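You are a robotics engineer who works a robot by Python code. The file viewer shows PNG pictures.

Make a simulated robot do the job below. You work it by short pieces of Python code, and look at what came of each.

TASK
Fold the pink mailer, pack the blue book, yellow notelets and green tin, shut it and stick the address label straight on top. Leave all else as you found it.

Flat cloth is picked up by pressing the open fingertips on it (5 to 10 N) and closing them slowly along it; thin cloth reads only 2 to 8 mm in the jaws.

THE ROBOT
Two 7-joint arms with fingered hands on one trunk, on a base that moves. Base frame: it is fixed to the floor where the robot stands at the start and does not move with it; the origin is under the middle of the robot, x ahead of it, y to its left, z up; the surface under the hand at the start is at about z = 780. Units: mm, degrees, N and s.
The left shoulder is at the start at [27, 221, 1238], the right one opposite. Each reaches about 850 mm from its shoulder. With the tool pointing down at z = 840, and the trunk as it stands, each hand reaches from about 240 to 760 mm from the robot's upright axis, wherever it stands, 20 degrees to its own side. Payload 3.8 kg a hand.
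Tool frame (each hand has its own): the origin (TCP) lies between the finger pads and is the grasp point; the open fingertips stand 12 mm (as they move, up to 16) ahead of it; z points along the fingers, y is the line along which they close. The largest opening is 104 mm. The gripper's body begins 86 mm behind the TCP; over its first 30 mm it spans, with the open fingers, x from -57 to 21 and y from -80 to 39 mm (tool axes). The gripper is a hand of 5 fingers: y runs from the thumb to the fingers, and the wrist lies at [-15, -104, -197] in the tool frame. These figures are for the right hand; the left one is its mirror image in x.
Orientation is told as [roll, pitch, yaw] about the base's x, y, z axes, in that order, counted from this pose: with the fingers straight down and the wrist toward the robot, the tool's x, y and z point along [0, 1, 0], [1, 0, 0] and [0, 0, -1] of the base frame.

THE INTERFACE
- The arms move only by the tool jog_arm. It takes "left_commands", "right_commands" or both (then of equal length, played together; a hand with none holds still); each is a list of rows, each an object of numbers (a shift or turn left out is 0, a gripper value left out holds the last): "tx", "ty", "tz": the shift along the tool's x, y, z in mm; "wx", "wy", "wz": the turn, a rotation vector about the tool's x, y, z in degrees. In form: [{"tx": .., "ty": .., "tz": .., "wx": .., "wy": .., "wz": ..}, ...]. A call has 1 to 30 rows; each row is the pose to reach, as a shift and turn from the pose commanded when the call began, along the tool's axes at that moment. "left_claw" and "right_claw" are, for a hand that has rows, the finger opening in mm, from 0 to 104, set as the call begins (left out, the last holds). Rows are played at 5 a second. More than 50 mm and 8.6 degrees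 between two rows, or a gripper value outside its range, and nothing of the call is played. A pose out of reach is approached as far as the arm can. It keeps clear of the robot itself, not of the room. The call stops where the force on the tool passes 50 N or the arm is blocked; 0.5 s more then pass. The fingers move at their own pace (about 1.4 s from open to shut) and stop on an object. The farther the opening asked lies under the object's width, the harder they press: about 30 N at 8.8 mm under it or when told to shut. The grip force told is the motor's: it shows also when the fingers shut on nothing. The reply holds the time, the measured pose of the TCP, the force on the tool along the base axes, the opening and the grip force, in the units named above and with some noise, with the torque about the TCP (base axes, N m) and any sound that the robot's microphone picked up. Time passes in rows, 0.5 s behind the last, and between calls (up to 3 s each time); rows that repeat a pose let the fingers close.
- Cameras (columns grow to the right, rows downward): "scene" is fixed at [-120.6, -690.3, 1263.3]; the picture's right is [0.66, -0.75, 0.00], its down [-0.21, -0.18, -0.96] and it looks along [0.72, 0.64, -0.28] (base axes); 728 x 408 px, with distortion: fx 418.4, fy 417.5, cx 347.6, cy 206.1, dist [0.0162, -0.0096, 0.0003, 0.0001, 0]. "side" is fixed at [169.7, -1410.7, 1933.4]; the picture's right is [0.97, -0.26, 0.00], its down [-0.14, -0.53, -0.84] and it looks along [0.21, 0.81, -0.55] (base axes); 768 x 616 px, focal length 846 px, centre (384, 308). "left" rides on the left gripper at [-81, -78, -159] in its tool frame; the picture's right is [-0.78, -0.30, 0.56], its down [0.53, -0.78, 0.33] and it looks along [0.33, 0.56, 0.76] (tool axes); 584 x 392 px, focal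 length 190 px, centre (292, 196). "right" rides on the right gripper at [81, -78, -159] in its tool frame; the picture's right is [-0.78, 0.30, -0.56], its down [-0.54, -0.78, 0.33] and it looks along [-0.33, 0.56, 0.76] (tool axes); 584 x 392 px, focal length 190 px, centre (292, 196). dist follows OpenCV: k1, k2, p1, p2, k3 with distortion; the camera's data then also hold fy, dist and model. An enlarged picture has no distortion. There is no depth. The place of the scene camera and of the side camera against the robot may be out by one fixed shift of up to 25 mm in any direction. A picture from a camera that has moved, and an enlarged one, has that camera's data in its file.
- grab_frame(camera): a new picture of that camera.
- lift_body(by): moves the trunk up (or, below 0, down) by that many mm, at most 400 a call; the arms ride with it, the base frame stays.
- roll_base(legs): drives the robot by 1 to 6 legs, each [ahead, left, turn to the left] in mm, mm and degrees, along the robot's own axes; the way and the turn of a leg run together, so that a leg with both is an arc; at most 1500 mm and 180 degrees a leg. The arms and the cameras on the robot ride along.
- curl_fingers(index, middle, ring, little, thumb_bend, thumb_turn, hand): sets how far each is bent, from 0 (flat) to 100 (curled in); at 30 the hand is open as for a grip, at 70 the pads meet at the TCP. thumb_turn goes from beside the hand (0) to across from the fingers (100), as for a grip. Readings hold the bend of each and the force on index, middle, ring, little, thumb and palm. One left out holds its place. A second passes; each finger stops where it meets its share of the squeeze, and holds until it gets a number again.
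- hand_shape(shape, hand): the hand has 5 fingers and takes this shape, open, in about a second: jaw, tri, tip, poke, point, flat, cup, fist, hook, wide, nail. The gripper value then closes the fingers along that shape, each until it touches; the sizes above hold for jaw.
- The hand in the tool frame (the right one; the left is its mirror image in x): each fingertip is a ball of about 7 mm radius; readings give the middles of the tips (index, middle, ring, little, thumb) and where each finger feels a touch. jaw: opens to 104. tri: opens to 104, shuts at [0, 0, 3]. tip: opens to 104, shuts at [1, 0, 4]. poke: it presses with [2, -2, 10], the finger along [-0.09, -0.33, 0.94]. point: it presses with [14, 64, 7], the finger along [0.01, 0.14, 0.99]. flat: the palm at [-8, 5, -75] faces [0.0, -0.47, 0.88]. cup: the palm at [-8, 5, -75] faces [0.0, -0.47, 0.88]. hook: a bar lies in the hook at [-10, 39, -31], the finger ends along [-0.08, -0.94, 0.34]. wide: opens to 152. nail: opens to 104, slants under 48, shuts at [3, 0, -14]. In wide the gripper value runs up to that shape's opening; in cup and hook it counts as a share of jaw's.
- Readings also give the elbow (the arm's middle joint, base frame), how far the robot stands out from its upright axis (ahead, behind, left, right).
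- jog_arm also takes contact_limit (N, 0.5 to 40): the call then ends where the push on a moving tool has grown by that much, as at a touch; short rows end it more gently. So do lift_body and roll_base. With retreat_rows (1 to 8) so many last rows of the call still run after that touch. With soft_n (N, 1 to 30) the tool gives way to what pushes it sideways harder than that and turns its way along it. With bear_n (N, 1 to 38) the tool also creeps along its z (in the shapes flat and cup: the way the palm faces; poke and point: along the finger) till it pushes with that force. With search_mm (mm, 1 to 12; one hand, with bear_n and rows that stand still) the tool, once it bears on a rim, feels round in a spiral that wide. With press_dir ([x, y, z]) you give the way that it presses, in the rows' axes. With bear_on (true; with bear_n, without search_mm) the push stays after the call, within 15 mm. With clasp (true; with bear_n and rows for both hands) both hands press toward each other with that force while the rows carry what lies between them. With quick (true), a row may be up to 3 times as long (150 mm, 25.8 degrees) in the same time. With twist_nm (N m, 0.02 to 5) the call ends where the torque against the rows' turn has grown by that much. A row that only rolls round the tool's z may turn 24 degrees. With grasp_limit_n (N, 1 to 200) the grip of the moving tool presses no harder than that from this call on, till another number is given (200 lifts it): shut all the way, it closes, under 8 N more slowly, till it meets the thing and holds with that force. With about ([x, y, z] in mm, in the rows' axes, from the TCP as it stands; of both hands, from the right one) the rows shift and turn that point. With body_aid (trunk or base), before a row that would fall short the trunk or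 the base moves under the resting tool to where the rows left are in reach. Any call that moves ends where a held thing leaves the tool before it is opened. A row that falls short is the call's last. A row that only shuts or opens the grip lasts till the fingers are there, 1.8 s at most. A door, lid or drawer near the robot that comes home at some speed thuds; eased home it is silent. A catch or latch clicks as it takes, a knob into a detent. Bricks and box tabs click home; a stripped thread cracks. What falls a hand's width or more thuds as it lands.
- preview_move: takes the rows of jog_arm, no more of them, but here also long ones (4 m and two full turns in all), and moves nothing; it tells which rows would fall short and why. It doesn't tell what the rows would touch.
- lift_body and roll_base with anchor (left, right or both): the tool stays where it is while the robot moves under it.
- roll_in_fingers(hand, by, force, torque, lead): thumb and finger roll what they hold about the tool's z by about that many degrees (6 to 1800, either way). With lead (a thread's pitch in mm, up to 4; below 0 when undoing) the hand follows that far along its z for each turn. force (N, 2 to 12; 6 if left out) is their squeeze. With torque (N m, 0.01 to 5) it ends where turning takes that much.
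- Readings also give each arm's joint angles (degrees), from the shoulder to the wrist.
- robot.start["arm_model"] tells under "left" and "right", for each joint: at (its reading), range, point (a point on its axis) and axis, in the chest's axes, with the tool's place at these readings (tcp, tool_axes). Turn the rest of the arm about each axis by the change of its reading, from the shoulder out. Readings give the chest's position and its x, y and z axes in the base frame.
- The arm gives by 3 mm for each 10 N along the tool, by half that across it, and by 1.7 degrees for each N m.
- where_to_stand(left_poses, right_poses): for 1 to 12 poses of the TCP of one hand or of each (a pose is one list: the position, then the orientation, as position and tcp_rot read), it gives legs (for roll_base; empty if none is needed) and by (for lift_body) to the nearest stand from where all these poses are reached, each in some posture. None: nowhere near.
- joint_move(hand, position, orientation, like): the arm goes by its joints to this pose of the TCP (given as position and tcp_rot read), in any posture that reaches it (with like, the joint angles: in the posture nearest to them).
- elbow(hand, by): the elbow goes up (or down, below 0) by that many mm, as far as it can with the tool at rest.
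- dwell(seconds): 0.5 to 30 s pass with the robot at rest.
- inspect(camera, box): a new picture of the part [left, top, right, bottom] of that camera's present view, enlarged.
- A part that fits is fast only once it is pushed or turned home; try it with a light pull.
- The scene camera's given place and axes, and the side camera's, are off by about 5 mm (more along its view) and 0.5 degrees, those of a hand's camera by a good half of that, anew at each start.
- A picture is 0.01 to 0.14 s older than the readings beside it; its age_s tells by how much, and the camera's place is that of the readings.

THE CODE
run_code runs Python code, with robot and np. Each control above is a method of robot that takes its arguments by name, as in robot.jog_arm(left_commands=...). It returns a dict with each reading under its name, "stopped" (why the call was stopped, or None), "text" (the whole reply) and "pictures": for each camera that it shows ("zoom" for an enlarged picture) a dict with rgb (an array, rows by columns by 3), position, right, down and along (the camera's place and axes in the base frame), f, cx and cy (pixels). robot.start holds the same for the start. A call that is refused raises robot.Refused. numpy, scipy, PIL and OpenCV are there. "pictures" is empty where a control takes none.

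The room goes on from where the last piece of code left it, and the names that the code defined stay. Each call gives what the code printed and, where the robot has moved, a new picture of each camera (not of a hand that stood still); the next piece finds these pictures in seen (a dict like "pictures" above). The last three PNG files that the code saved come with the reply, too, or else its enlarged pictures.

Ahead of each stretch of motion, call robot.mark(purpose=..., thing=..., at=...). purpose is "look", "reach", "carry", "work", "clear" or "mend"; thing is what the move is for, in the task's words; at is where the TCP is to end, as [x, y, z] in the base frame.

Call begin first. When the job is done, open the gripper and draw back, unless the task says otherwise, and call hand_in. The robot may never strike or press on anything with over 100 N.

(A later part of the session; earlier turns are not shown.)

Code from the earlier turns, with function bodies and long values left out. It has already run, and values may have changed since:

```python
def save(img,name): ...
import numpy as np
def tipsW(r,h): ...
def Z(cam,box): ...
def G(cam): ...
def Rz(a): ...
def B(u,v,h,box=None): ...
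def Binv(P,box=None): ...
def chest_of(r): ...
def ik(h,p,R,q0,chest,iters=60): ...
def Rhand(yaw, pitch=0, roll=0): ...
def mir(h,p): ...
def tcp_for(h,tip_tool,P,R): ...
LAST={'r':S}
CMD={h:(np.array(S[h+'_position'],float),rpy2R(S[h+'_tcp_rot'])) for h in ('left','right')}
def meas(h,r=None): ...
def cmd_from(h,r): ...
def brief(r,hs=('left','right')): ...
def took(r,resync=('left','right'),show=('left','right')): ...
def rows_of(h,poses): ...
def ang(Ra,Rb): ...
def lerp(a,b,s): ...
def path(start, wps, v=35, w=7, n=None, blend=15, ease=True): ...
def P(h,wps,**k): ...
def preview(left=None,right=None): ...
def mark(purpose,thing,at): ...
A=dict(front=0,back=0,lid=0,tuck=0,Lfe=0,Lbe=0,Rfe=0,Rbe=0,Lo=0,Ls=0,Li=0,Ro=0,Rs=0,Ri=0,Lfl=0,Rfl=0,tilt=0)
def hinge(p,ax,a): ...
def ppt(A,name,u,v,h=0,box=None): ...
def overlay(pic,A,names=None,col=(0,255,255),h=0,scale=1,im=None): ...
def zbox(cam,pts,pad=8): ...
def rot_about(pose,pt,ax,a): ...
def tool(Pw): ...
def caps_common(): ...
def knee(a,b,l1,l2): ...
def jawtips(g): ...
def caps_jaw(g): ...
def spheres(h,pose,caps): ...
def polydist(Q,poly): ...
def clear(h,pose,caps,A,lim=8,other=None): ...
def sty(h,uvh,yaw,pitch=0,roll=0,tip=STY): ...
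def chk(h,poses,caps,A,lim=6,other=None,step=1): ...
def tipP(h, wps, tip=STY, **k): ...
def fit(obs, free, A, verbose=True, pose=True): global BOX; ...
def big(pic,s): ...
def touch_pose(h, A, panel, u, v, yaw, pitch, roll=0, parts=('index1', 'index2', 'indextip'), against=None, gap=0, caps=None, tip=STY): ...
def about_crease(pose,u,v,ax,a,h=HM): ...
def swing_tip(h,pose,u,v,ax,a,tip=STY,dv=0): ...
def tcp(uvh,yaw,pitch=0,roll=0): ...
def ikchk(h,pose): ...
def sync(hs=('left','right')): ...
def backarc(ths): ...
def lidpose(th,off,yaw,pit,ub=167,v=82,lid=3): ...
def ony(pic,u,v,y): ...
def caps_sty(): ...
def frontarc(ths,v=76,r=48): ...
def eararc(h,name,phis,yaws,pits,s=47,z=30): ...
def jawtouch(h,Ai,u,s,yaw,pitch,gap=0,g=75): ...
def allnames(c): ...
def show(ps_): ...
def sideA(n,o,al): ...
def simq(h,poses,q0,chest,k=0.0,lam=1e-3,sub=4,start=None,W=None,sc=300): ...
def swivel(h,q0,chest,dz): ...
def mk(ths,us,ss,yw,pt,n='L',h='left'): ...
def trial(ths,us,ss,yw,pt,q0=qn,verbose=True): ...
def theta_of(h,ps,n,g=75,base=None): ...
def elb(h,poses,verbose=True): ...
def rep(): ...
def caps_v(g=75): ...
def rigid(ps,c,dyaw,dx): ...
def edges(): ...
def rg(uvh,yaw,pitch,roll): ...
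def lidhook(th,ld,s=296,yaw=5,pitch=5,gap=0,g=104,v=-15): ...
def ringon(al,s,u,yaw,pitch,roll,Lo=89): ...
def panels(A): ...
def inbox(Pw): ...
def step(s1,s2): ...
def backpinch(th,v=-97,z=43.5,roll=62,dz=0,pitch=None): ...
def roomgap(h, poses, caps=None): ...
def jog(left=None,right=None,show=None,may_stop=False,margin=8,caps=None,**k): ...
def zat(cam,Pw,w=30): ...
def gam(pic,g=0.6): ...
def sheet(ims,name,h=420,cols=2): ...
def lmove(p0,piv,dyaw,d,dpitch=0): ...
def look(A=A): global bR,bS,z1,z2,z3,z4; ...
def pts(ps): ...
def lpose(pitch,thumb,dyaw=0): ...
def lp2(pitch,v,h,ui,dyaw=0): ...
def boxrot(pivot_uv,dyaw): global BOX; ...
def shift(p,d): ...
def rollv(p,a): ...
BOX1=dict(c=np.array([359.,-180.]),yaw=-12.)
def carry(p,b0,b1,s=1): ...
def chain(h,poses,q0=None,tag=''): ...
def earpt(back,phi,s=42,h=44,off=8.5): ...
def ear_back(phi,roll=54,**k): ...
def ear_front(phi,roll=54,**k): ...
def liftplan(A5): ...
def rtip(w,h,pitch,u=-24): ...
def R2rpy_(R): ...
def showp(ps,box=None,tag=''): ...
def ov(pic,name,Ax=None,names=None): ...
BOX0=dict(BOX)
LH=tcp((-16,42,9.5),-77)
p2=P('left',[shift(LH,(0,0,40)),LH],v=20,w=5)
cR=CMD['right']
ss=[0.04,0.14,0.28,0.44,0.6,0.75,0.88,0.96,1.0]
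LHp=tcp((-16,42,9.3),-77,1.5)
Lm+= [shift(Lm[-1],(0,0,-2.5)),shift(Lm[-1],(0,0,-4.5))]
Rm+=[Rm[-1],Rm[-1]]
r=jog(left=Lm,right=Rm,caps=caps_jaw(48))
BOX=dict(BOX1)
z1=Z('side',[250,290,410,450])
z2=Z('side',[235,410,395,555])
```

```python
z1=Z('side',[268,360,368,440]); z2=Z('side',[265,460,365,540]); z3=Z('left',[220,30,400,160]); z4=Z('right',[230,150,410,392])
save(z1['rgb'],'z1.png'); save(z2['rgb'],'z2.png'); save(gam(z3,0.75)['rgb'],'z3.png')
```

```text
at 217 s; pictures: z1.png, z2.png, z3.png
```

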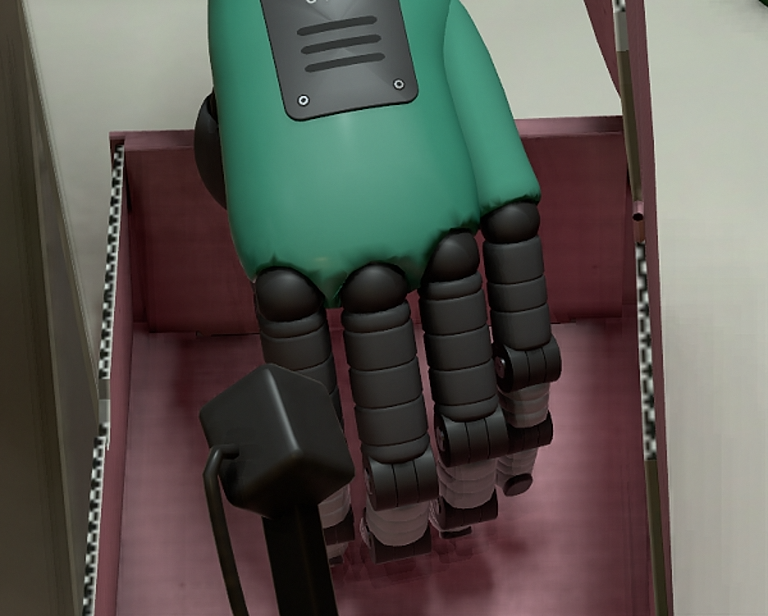

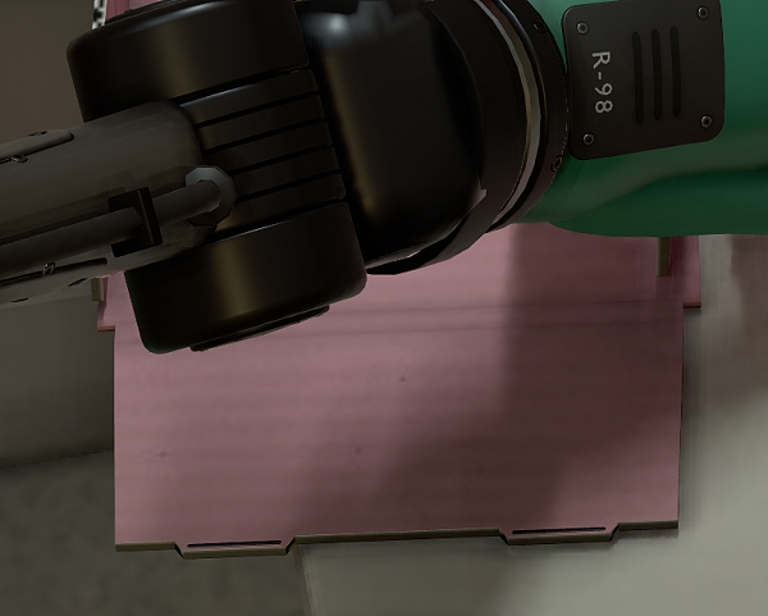

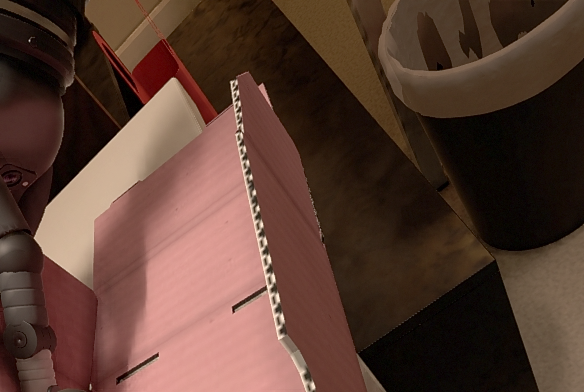

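```python
pr=G('right')
obs=[(z2,116,545,'Ri',-63.5,-238.8,0),(z2,678,521,'Ri',63.5,-238.8,0),(z2,98,326,'Ro',-70.5,-171.5,0),(z2,702,303,'Ro',70.5,-171.5,0),(z2,175,543,'Ri',-49,-238.8,0),(z2,619,524,'Ri',49,-238.8,0),
 (z1,120,147,'front',-132.3,105.3,-1.5),(z1,650,459,'Rfl',241,-150.5,-1.5),(z1,641,247,'Rfl',259.5,-96.5,-1.5),(z3,240,132,'front',-132.3,-105.3,-1.5),(z3,234,82,'Rfe',-127.5,-144,-1.5),
 (pr,321,52,'Rfl',241,-150.5,-1.5),(pr,169,39,'Rfl',259.5,-96.5,-1.5),(z2,663,276,'Rbe',76,-169.5,-1.5),(z2,97,301,'Rfe',-76.5,-170,-1.5),(z1,111,132,'Lo',-70.5,171.5,-3)]
fit(obs,['front','back','lid','Rfl','Rfe','Rbe','Lo'],A)
edges()
save(overlay(gam(pr,0.7),A,scale=1.5),'z1.png'); save(overlay(gam(z4,0.7),A),'z2.png'); save(overlay(z3,A),'z3.png')
print(Binv(tipsW(LAST['r'],'right')).round(1))
```

```text
c [ 361.1 -178.3] yaw -11.48 {'front': np.float64(92.4), 'back': np.float64(84.5), 'lid': np.float64(8.9), 'Rfl': np.float64(1.0), 'Rfe': np.float64(-1.0), 'Rbe': np.float64(7.4), 'Lo': np.float64(90.6)} err [0.8 0.9 0.3 0.4 0.9 1.1 2.2 0.4 1.5 2.3 2.2 2.2 1.  0.  0.4 0.1]
table edge u at v: [(107, -80.2), (0, -61.7), (-107, -43.1), (-210, -25.3)]
[[  75.6  -77.9   39. ]
 [  76.8  -87.6   24.2]
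 [  75.5 -100.6   12.5]
 [  74.4 -118.     8. ]
 [  63.4  -82.5   34.2]]
at 217 s; pictures: z1.png, z2.png, z3.png
```

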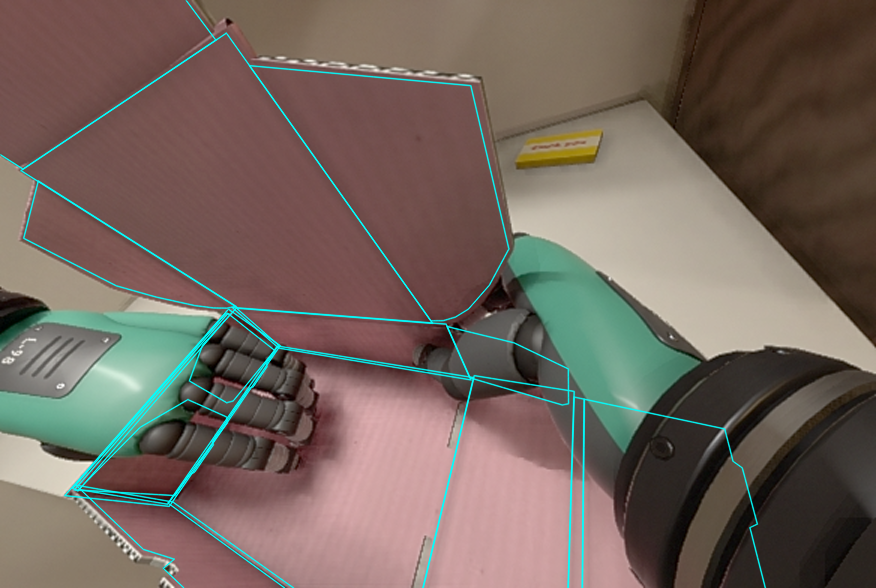

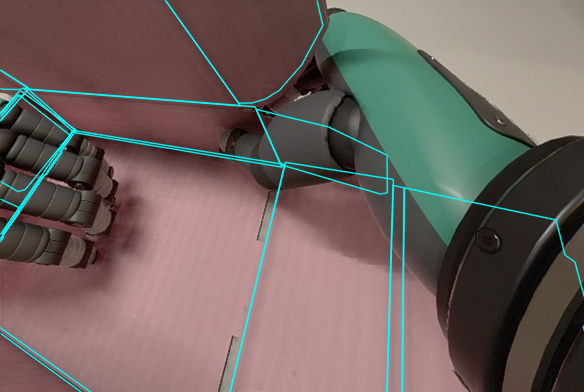

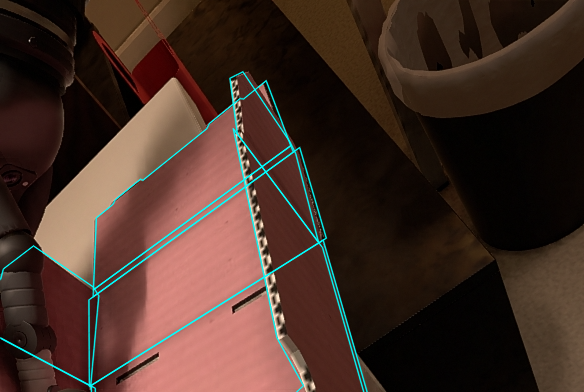

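```python
sync(); cR=CMD['right']; ch=chest_of(LAST['r'])
Lh=('left',CMD['left'],caps_jaw(48))
phs=[-12,0,20,40,60,80,100,112,122]
R2w=[ear_back(p) for p in phs]
w0=shift((cR[0],R2w[0][1]),(-3,-30,6))
Ra=P('right',[w0,R2w[0]],v=25,blend=10)
showp(Ra,tag='Ra'); chk('right',Ra,caps_jaw(50),A,lim=5,other=Lh)
print('sweep'); chk('right',R2w,caps_jaw(50),[dict(A,Rbe=max(p,A['Rbe'])) for p in phs],lim=5,other=Lh)
phf=[-10,0,20,40,60,80,100,112,122]
Ff=[ear_front(p) for p in phf]
showp(R2w,tag='back'); showp(Ff,tag='front')
print('front sweep'); chk('right',Ff,caps_jaw(50),[dict(A,Rfe=max(p,0),Rbe=95) for p in phf],lim=5,other=Lh)
```

```text
Ra
   [ 68.7 -94.8  35.2] [ 55.   0. -12.]
   [  66.9 -111.7   38.4] [ 54.   0. -11.]
   [  63.7 -128.6   40.2] [ 54.   0. -11.]
   [  59.8 -145.5   41.2] [ 54.   0. -11.]
   [  58.4 -151.4   41.5] [ 54.   0. -11.]
0 {'littletip|table': 4.2}
sweep
2 {'indextip|Rbe': 0.0, 'middletip|Rbe': 4.6, 'index2|Rbe': 4.8}
3 {'indextip|Rbe': 0.1}
4 {'indextip|Rbe': 0.1}
5 {'indextip|Rbe': 0.0}
6 {'indextip|Rbe': -0.0}
7 {'indextip|Rbe': -0.1}
8 {'indextip|Rbe': -0.1, 'index2|Rbe': 4.9}
back
   [  58.4 -151.4   41.5] [ 54.   0. -11.]
   [  49.9 -154.1   41.5] [ 54.   0. -11.]
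   [  35.  -154.4   41.5] [ 54.   0. -11.]
   [  20.9 -149.7   41.5] [ 54.   0. -11.]
   [   9.2 -140.4   41.5] [ 54.   0. -11.]
   [   1.5 -127.7   41.5] [ 54.   0. -11.]
   [  -1.5 -113.1   41.5] [ 54.   0. -11.]
   [  -0.8 -104.2   41.5] [ 54.   0. -11.]
   [  1.2 -97.   41.5] [ 54.   0. -11.]
front
   [ -51.2 -147.4   41.8] [ 54.   0. -11.]
   [ -44.1 -149.7   41.8] [ 54.   0. -11.]
   [ -29.1 -150.5   41.8] [ 54.   0. -11.]
   [ -14.8 -146.2   41.8] [ 54.   0. -11.]
   [  -2.8 -137.2   41.8] [ 54.   0. -11.]
   [   5.4 -124.7   41.8] [ 54.   0. -11.]
   [   8.8 -110.1   41.8] [ 54.   0. -11.]
   [   8.3 -101.1   41.8] [ 54.   0. -11.]
   [  6.5 -93.8  41.8] [ 54.   0. -11.]
front sweep
1 {'thumbtip|Rfe': -0.0, 'thumb1|Rfe': 2.5}
2 {'thumbtip|Rfe': 0.0}
3 {'thumbtip|Rfe': 0.0}
4 {'thumbtip|Rfe': 0.0}
5 {'thumbtip|Rfe': 0.0}
6 {'indextip|Rbe': -7.0, 'index2|Rbe': -0.3, 'thumbtip|Rfe': -0.0, 'middletip|Rbe': 2.0}
7 {'index2|Rbe': -7.5, 'middletip|Rbe': -7.0, 'indextip|Rbe': -0.4, 'thumbtip|Rfe': -0.0, 'middle2|Rbe': 0.2}
8 {'index2|Rbe': -7.5, 'middle2|Rbe': -6.9, 'middletip|Rbe': -2.9, 'ringtip|Rbe': -1.4, 'thumbtip|Rfe': -0.0}
at 217 s; pictures: scene, side
```

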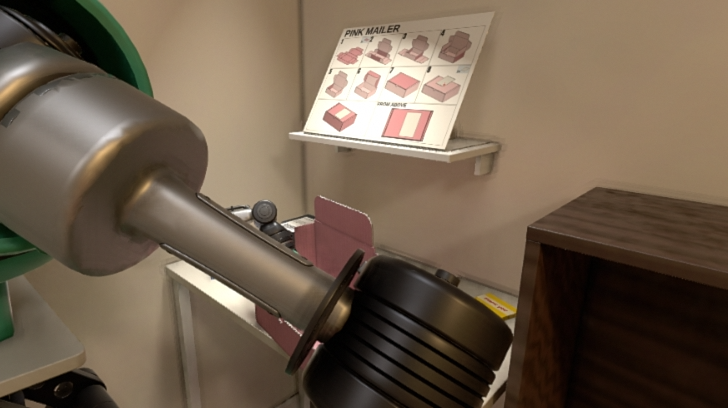

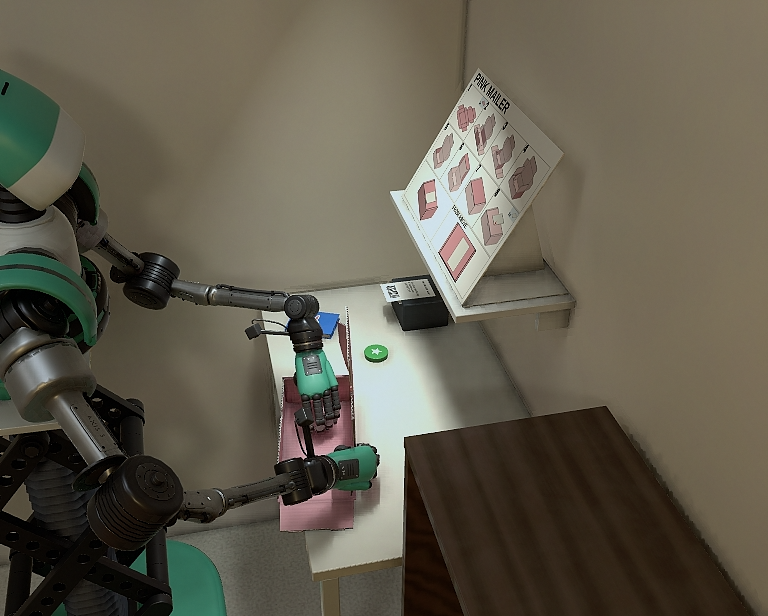

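```python
Rq=R2w[0][1]
way=[(B(-6,-150,46),Rq),(B(-28,-193,47),Rq),(B(-54,-182,44),Rq),Ff[0]]
Rb=path(R2w[-1],way,v=30,blend=14)
rows=Ra+R2w[1:]+[shift(R2w[-1],(0.3,1,0))]+Rb
print(len(rows)); showp(Rb); chk('right',Rb,caps_jaw(50),dict(A,Rbe=95,Rfe=0),lim=6,other=Lh); chain('right',rows)
```

```text
21

   [  -0.7 -111.    42.7] [ 54.   0. -11.]
   [  -4.6 -138.9   45. ] [ 54.   0. -11.]
   [ -13.9 -165.4   46.4] [ 54.   0. -11.]
   [ -29.2 -188.4   46.6] [ 54.   0. -11.]
   [ -52.  -176.8   43.8] [ 54.   0. -11.]
   [ -52.  -157.2   42.4] [ 54.   0. -11.]
   [ -51.2 -147.4   41.8] [ 54.   0. -11.]
0 {'indextip|Rbe': -5.9, 'index2|Rbe': 1.4, 'middletip|Rbe': 3.7}
 21 elbow [ -49. -641. 1076.] [  48. -591. 1154.] q [  8.  74. -56. 114. 108.  12.  12.] margin [ 71.  69.  68.  30.  31. 102. 124.] err 0.0 maxstep 27.0
at 217 s; pictures: none, as the robot has not moved
```

```python
pv=preview(right=rows)
assert 'every row is in reach' in pv['text']
mark('work','back right ear of the pink mailer',rows[-1][0])
r=jog(right=rows,right_claw=50,may_stop=True,caps=caps_jaw(50)); brief(r)
z1=Z('side',[255,420,385,545]); z3=Z('left',[190,30,370,200])
save(z1['rgb'],'z1.png'); save(gam(z3,0.75)['rgb'],'z3.png')
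```

```text
preview: every row is in reach
right fingertips at the last pose, as now bent (base frame): [[287.0, -307.0, 828.0], [286.0, -317.0, 814.0], [282.0, -329.0, 803.0], [277.0, -347.0, 798.0], [274.0, -309.0, 824.0]]
t 222.6 stopped: None
  right p [279.9, -312.1, 824.6] uvh [ -53.  -147.3   41. ] rot [54.0, 0.0, -11.4] F [0.1, 0.2, -0.5] gap 49.8 grip 0.1 ff [0.1, 0.0, 0.0, 0.0, 0.1, 0.0] q [11, 74, -60, 114, 107, 13, 14]
  | right joints allow a turn about the tool's z of: [0.0, 0.0]
  | stops so far: 2
t 222.6 stopped: None
  left p [352.7, -137.4, 795.1] uvh [-16.4  38.4  11.5] rot [0.2, 0.1, -88.9] F [0.3, 0.1, 14.2] gap 48.8 grip 0.0 ff [8.5, 4.1, 0.1, 0.0, 0.5, 0.1] q [32, 14, -39, 79, 59, -74, -59]
  right p [279.9, -312.1, 824.6] uvh [ -53.  -147.3   41. ] rot [54.0, 0.0, -11.4] F [0.1, 0.2, -0.5] gap 49.8 grip 0.1 ff [0.1, 0.0, 0.0, 0.0, 0.1, 0.0] q [11, 74, -60, 114, 107, 13, 14]
  | right joints allow a turn about the tool's z of: [0.0, 0.0]
  | stops so far: 2
at 223 s; pictures: scene, right, side, z1.png, z3.png
```

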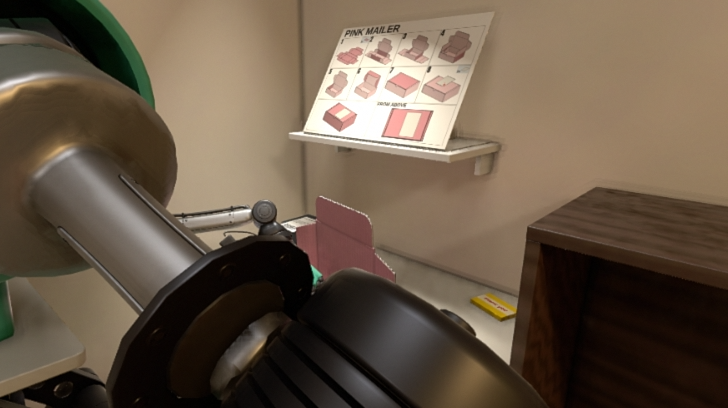

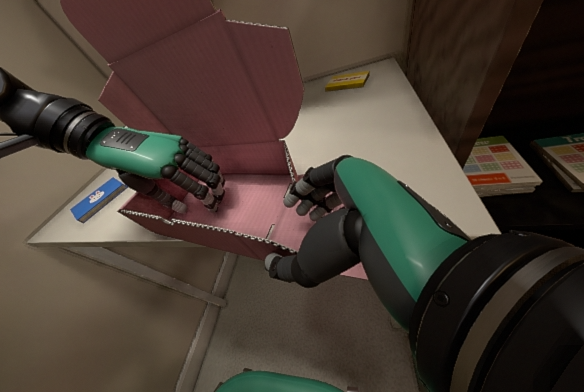

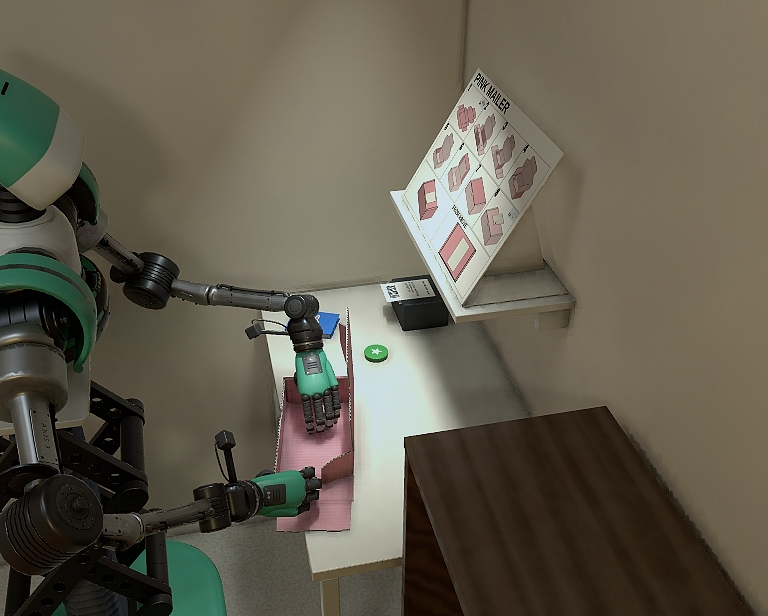

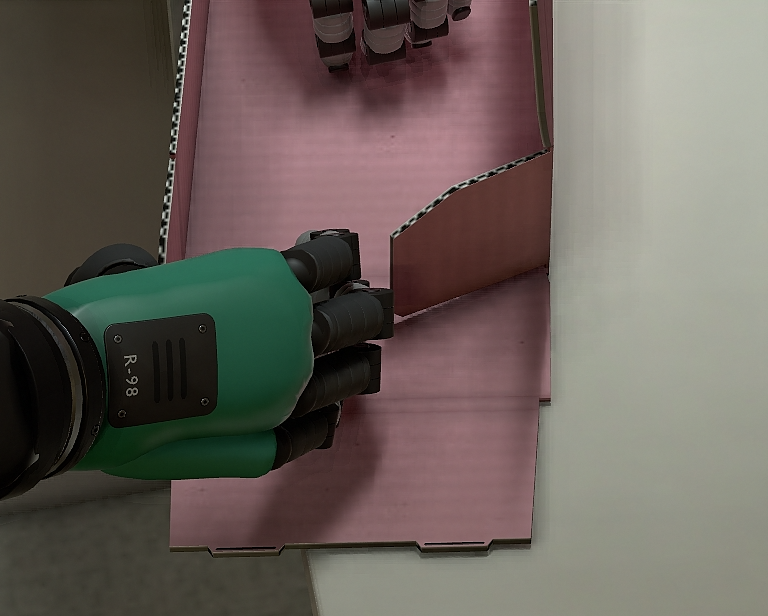

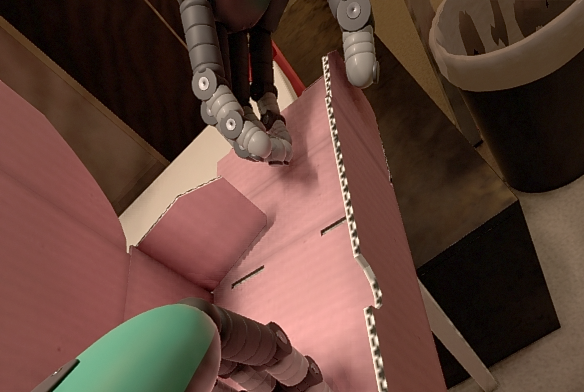

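```python
pr=G('right'); z4=Z('right',[230,120,350,220])
obs=[(z1,170,547,'Ri',-63.5,-238.8,0),(z1,531,539,'Ri',63.5,-238.8,0),(z1,550,400,'Ro',70.5,-171.5,0),(z1,207,547,'Ri',-49,-238.8,0),(z1,494,540,'Ri',49,-238.8,0),
 (z1,393,236,'Rbe',114,-169.5,-1.5),(z1,455,188,'Rbe',127,-144,-1.5),(z1,548,150,'Rbe',129.5,-105.3,-1.5),(z3,220,178,'Rbe',114,-169.5,-1.5),(z3,177,198,'Rbe',127,-144,-1.5),(z1,173,156,'front',-132.3,-105.3,-1.5),
 (pr,288,27,'Rfl',241,-150.5,-1.5),(pr,226,21,'Rfl',259.5,-96.5,-1.5),(pr,121,210,'front',-132.3,105.3,-1.5),(z3,325,58,'Rfe',-127.5,-144,-1.5),(z3,329,92,'front',-132.3,-105.3,-1.5)]
fit(obs,['front','back','lid','Rfl','Rfe','Rbe'],A)
edges()
save(overlay(z1,A),'z1.png'); save(overlay(gam(z4,0.7),A),'z2.png'); save(overlay(z3,A),'z3.png')
print(Binv(tipsW(LAST['r'],'right')).round(1)); print(LAST['r']['right_fingertips'])
```

```text
c [ 362.4 -179.6] yaw -13.25 {'front': np.float64(89.3), 'back': np.float64(89.1), 'lid': np.float64(1.3), 'Rfl': np.float64(-2.1), 'Rfe': np.float64(0.8), 'Rbe': np.float64(64.3)} err [0.3 0.7 1.7 1.4 1.1 0.6 0.1 0.8 1.3 1.2 2.1 1.3 1.4 3.  2.4 1.4]
table edge u at v: [(107, -85.3), (0, -63.4), (-107, -41.4), (-210, -20.3)]
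[[ -17.9 -139.7   43.2]
 [ -18.1 -149.9   28.5]
 [ -16.8 -162.9   19.3]
 [ -15.1 -181.3   14.8]
 [ -83.5 -146.9   39.6]]
[[6.0, 32.3, 4.5], [-11.9, 31.8, 4.9], [-27.0, 32.7, -0.3], [-41.5, 33.8, -12.5], [0.1, -33.5, 2.5]]
at 223 s; pictures: z1.png, z2.png, z3.png
```

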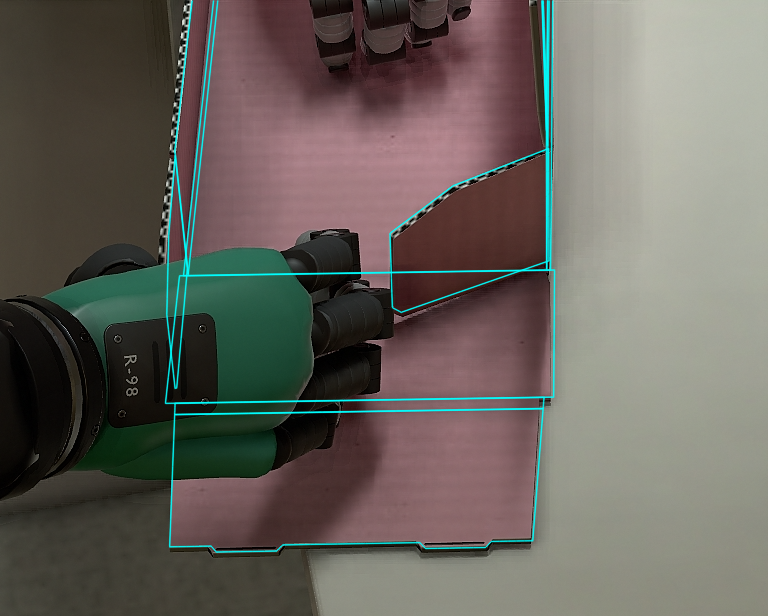

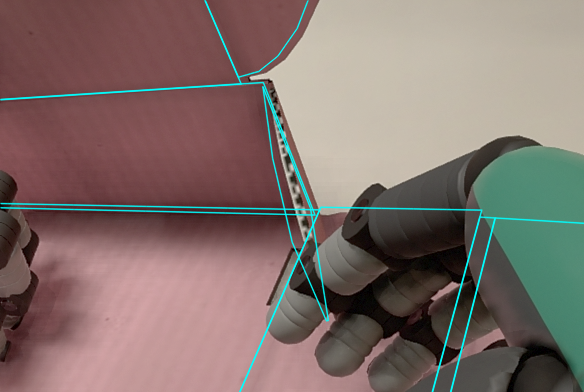

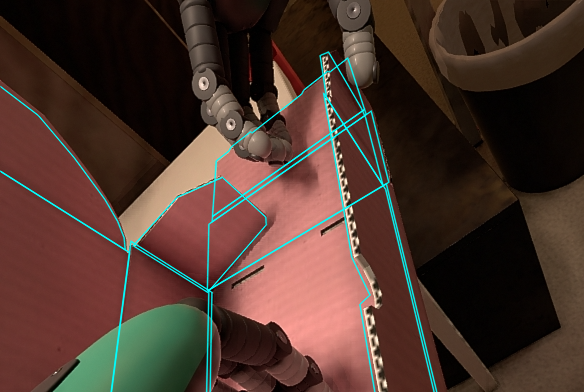

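```python
A['front']=90.5; A['back']=88; A['lid']=2.5; A['Rfl']=-1
def pdist(h,pose,caps,Ax,n):
    N,Pt,Rr=spheres(h,pose,caps); Q=Binv(Pt); T,poly=panels(Ax)[n]
    L=(Q-T[:3,3])@T[:3,:3]; d=np.hypot(polydist(L[:,:2],poly),np.maximum(0,np.abs(L[:,2]+1.5)-1.5))-Rr; j=d.argmin()
    return d[j],str(N[j]),L[j]
def pushsim(h,poses,g,Ax,ears,sub=4,start=None):
    Ax=dict(Ax); prev=start or CMD[h]; caps=caps_jaw(g) if np.isscalar(g) else None
    for i,ps in enumerate(poses):
        cp=caps or caps_jaw(g[i])
        for j in range(sub):
            p=lerp(prev,ps,(j+1)/sub)
            for e in ears:
                while pdist(h,p,cp,Ax,e)[0]<0 and Ax[e]<178: Ax[e]+=1
        prev=ps
        c=clear(h,ps,cp,Ax,5,Lh)
        print(i,Binv(ps[0]).round(0),{e:round(Ax[e]) for e in ears},[(pdist(h,ps,cp,Ax,e)[1],pdist(h,ps,cp,Ax,e)[0].round(1),pdist(h,ps,cp,Ax,e)[2].round(0).tolist()) for e in ears],{k[0]+'|'+k[1]:v for k,v in c.items() if k[1] not in ears})
    return Ax
sync(); Lh=('left',CMD['left'],caps_jaw(48))
phf=[0,20,40,60,80,100,115,130,140,146]; sf=[47,52,54,53,49,45,43,42,42,42]
Ff=[ear_front(p,s=s_) for p,s_ in zip(phf,sf)]
Ff+=[ear_back(146)]
_=pushsim('right',Ff,50,A,['Rfe','Rbe'])
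```

```text
0 [ -45. -155.   42.] {'Rfe': 1, 'Rbe': 64} [('thumbtip', np.float64(0.6), [-110.0, -152.0, -12.0]), ('indextip', np.float64(23.0), [112.0, -199.0, -4.0])] {}
1 [ -27. -160.   42.] {'Rfe': 21, 'Rbe': 64} [('thumbtip', np.float64(0.7), [-111.0, -157.0, -12.0]), ('indextip', np.float64(13.5), [113.0, -185.0, -16.0])] {}
2 [  -8. -155.   42.] {'Rfe': 41, 'Rbe': 64} [('thumbtip', np.float64(0.7), [-111.0, -159.0, -12.0]), ('indextip', np.float64(10.2), [113.0, -166.0, -20.0])] {}
3 [   5. -143.   42.] {'Rfe': 61, 'Rbe': 64} [('thumbtip', np.float64(0.7), [-111.0, -158.0, -12.0]), ('indextip', np.float64(4.7), [114.0, -149.0, -15.0])] {}
4 [  11. -126.   42.] {'Rfe': 81, 'Rbe': 80} [('thumbtip', np.float64(0.7), [-111.0, -154.0, -12.0]), ('indextip', np.float64(0.5), [114.0, -135.0, -10.0])] {}
5 [  10. -110.   42.] {'Rfe': 101, 'Rbe': 113} [('thumbtip', np.float64(0.6), [-111.0, -150.0, -12.0]), ('indextip', np.float64(0.4), [114.0, -132.0, -10.0])] {}
6 [  7. -98.  42.] {'Rfe': 116, 'Rbe': 128} [('thumbtip', np.float64(0.6), [-111.0, -148.0, -12.0]), ('indextip', np.float64(0.1), [114.0, -138.0, -10.0])] {}
7 [  3. -88.  42.] {'Rfe': 131, 'Rbe': 135} [('thumbtip', np.float64(0.6), [-111.0, -147.0, -12.0]), ('indextip', np.float64(0.2), [114.0, -147.0, -10.0])] {}
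8 [ -1. -82.  42.] {'Rfe': 141, 'Rbe': 137} [('thumbtip', np.float64(0.6), [-111.0, -147.0, -12.0]), ('indextip', np.float64(0.2), [113.0, -154.0, -10.0])] {}
9 [ -4. -78.  42.] {'Rfe': 147, 'Rbe': 138} [('thumbtip', np.float64(0.6), [-111.0, -147.0, -12.0]), ('indextip', np.float64(0.9), [113.0, -159.0, -11.0])] {}
10 [  8. -82.  41.] {'Rfe': 147, 'Rbe': 146} [('thumbtip', np.float64(12.7), [-111.0, -151.0, -24.0]), ('indextip', np.float64(0.2), [113.0, -147.0, -10.0])] {}
at 223 s; pictures: scene, side
```

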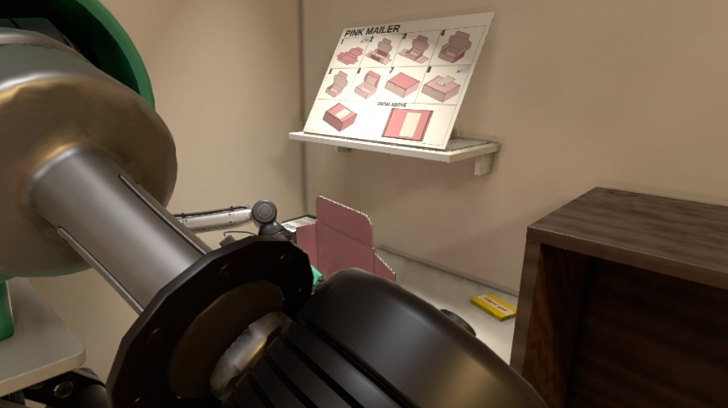

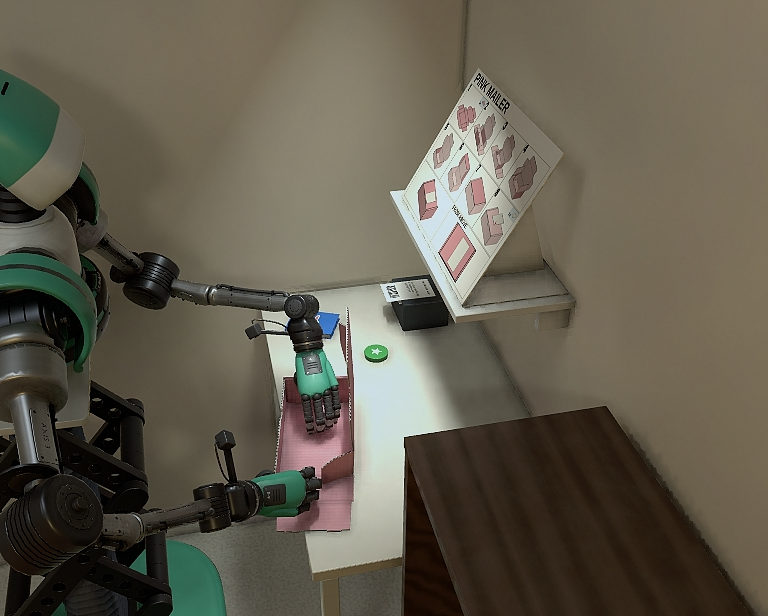

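```python
rows=Ff[:7]+[lerp(Ff[6],Ff[7],0.75),Ff[7]]
pv=preview(right=rows); assert 'every row is in reach' in pv['text']
mark('work','right ears of the pink mailer',rows[-1][0])
r=jog(right=rows,may_stop=True,caps=caps_jaw(50)); brief(r)
z1=Z('side',[255,400,385,545]); z3=Z('left',[190,30,370,200]); z4=Z('right',[130,150,400,392])
save(overlay(z1,dict(A,Rfe=131,Rbe=135)),'z1.png'); save(overlay(gam(z3,0.75),dict(A,Rfe=131,Rbe=135)),'z3.png'); save(overlay(gam(z4,0.75),dict(A,Rfe=131,Rbe=135)),'z2.png')
print(Binv(tipsW(r,'right')).round(1),r['right_touch'])
```

```text
preview: every row is in reach
right fingertips at the last pose, as now bent (base frame): [[378.0, -267.0, 828.0], [375.0, -277.0, 813.0], [373.0, -289.0, 804.0], [370.0, -307.0, 799.0], [313.0, -256.0, 824.0]]
t 224.8 stopped: None
  right p [345.4, -267.0, 825.3] uvh [  3.4 -88.9  41.7] rot [54.2, -0.2, -13.2] F [-0.1, -0.8, -0.1] gap 48.8 grip 0.1 ff [0.6, 0.0, 0.0, 0.0, 0.8, 0.0] q [36, 64, -80, 107, 138, 16, -11]
  | right joints allow a turn about the tool's z of: [10.0, 0.0]
  | stops so far: 2
t 224.8 stopped: None
  left p [352.0, -137.6, 795.1] uvh [-19.8  38.5  11.5] rot [0.1, 0.1, -89.0] F [-0.9, 1.0, 13.8] gap 48.3 grip 0.1 ff [10.3, 2.9, 0.0, 0.1, 0.1, 0.0] q [32, 14, -39, 79, 59, -74, -59]
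  right p [345.4, -267.0, 825.3] uvh [  3.4 -88.9  41.7] rot [54.2, -0.2, -13.2] F [-0.1, -0.8, -0.1] gap 48.8 grip 0.1 ff [0.6, 0.0, 0.0, 0.0, 0.8, 0.0] q [36, 64, -80, 107, 138, 16, -11]
  | right joints allow a turn about the tool's z of: [10.0, 0.0]
  | stops so far: 2
[[  35.7  -81.8   44. ]
 [  35.3  -91.9   29.3]
 [  36.2 -105.    20.1]
 [  37.4 -123.3   15.5]
 [ -28.8  -86.6   39.5]] [[9.8, 34.2, 12.1], None, None, None, [4.4, -35.3, 12.2]]
at 225 s; pictures: scene, right, side, z1.png, z3.png, z2.png
```

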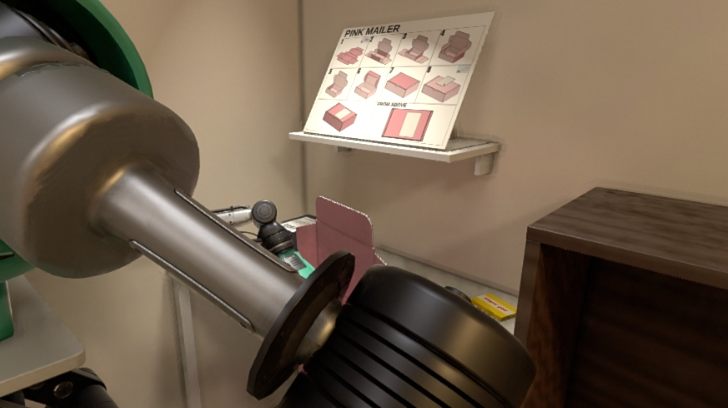

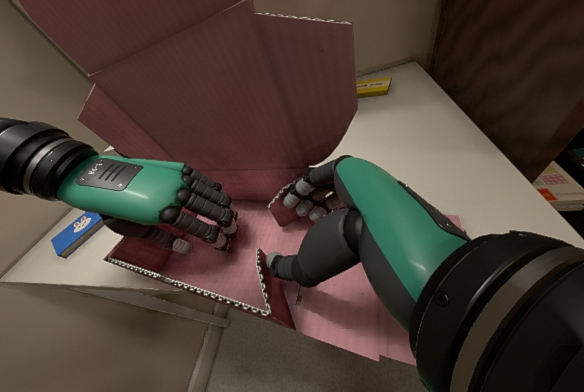

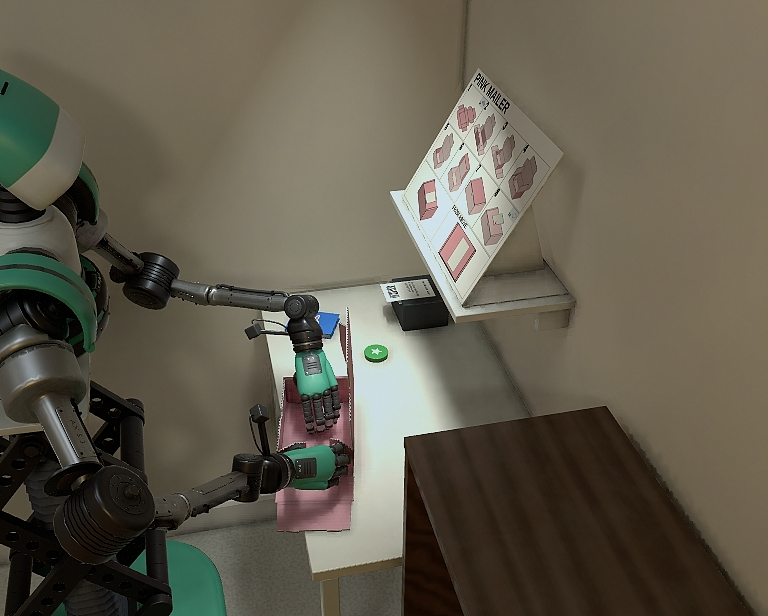

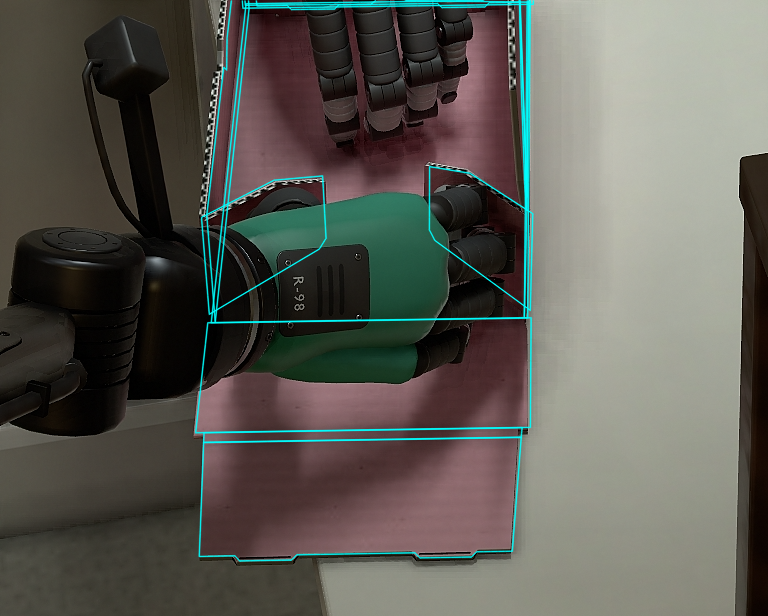

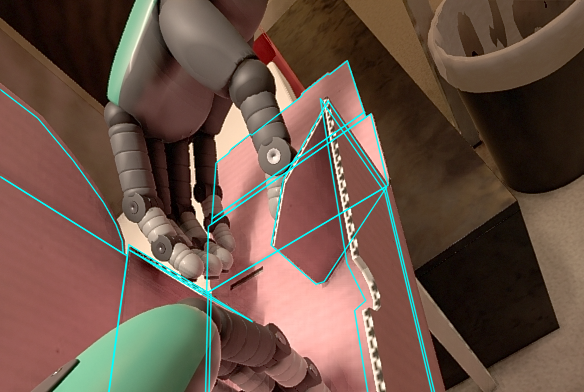

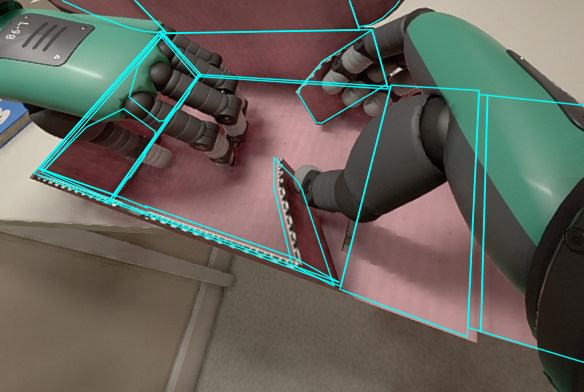

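```python
print(Binv(tipsW(r,'left')).round(1),r['left_fingertips'])
Rq=CMD['right'][1]
rows=P('right',[(B(1,-138,44),Rq)],v=18)
cl=CMD['left']; piv=tipsW(r,'left')[0]
ax=cl[1][:,0]
cand=[rot_about(cl,piv,ax,a) for a in (2.0,-2.0)]
th=[ (c[0]+c[1]@np.array([0,-32,3.]))[2] for c in cand]; Lnew=cand[int(np.argmin(th))]
lrows=[lerp(cl,Lnew,s) for s in np.linspace(0,1,len(rows)+1)[1:]]
mark('clear','right ears of the pink mailer',rows[-1][0])
r=jog(left=lrows,right=rows,may_stop=True,caps=caps_jaw(50)); brief(r)
z1=Z('side',[255,400,385,545]); z3=Z('left',[190,30,370,200]); z4=Z('right',[150,120,380,320])
save(z1['rgb'],'z1.png'); save(gam(z3,0.75)['rgb'],'z3.png'); save(gam(z4,0.75)['rgb'],'z2.png')
```

```text
[[-17.7   6.7   7.8]
 [ -0.4  11.9   7.1]
 [ 14.8  15.3  11.7]
 [ 30.3  16.2  23.3]
 [-27.9  69.6   8.5]] [[-5.8, 31.4, 3.6], [12.2, 30.6, 4.4], [27.8, 31.0, -0.2], [43.1, 33.9, -11.8], [-0.2, -32.1, 3.1]]
t 227.0 stopped: None
  left p [352.6, -137.6, 795.2] uvh [-19.2  38.7  11.6] rot [0.3, 0.0, -88.9] F [-2.4, 0.1, 17.2] gap 48.3 grip 0.0 ff [0.0, 0.9, 0.0, 0.0, 15.8, 0.0] q [32, 14, -39, 79, 59, -74, -59]
  right p [331.9, -314.7, 826.6] uvh [   1.2 -138.5   43. ] rot [54.2, -0.1, -13.2] F [-0.8, 0.1, 0.0] gap 50.5 grip 0.1 ff [0.0, 0.0, 0.1, 0.0, 0.0, 0.0] q [24, 70, -67, 108, 119, 10, 5]
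  | left joints allow a turn about the tool's z of: [70.0, -100.0]
  | right joints allow a turn about the tool's z of: [0.0, 0.0]
  | stops so far: 2
t 227.0 stopped: None
  left p [352.6, -137.6, 795.2] uvh [-19.2  38.7  11.6] rot [0.3, 0.0, -88.9] F [-2.4, 0.1, 17.2] gap 48.3 grip 0.0 ff [0.0, 0.9, 0.0, 0.0, 15.8, 0.0] q [32, 14, -39, 79, 59, -74, -59]
  right p [331.9, -314.7, 826.6] uvh [   1.2 -138.5   43. ] rot [54.2, -0.1, -13.2] F [-0.8, 0.1, 0.0] gap 50.5 grip 0.1 ff [0.0, 0.0, 0.1, 0.0, 0.0, 0.0] q [24, 70, -67, 108, 119, 10, 5]
  | left joints allow a turn about the tool's z of: [70.0, -100.0]
  | right joints allow a turn about the tool's z of: [0.0, 0.0]
  | stops so far: 2
at 227 s; pictures: scene, right, side, z1.png, z3.png, z2.png
```

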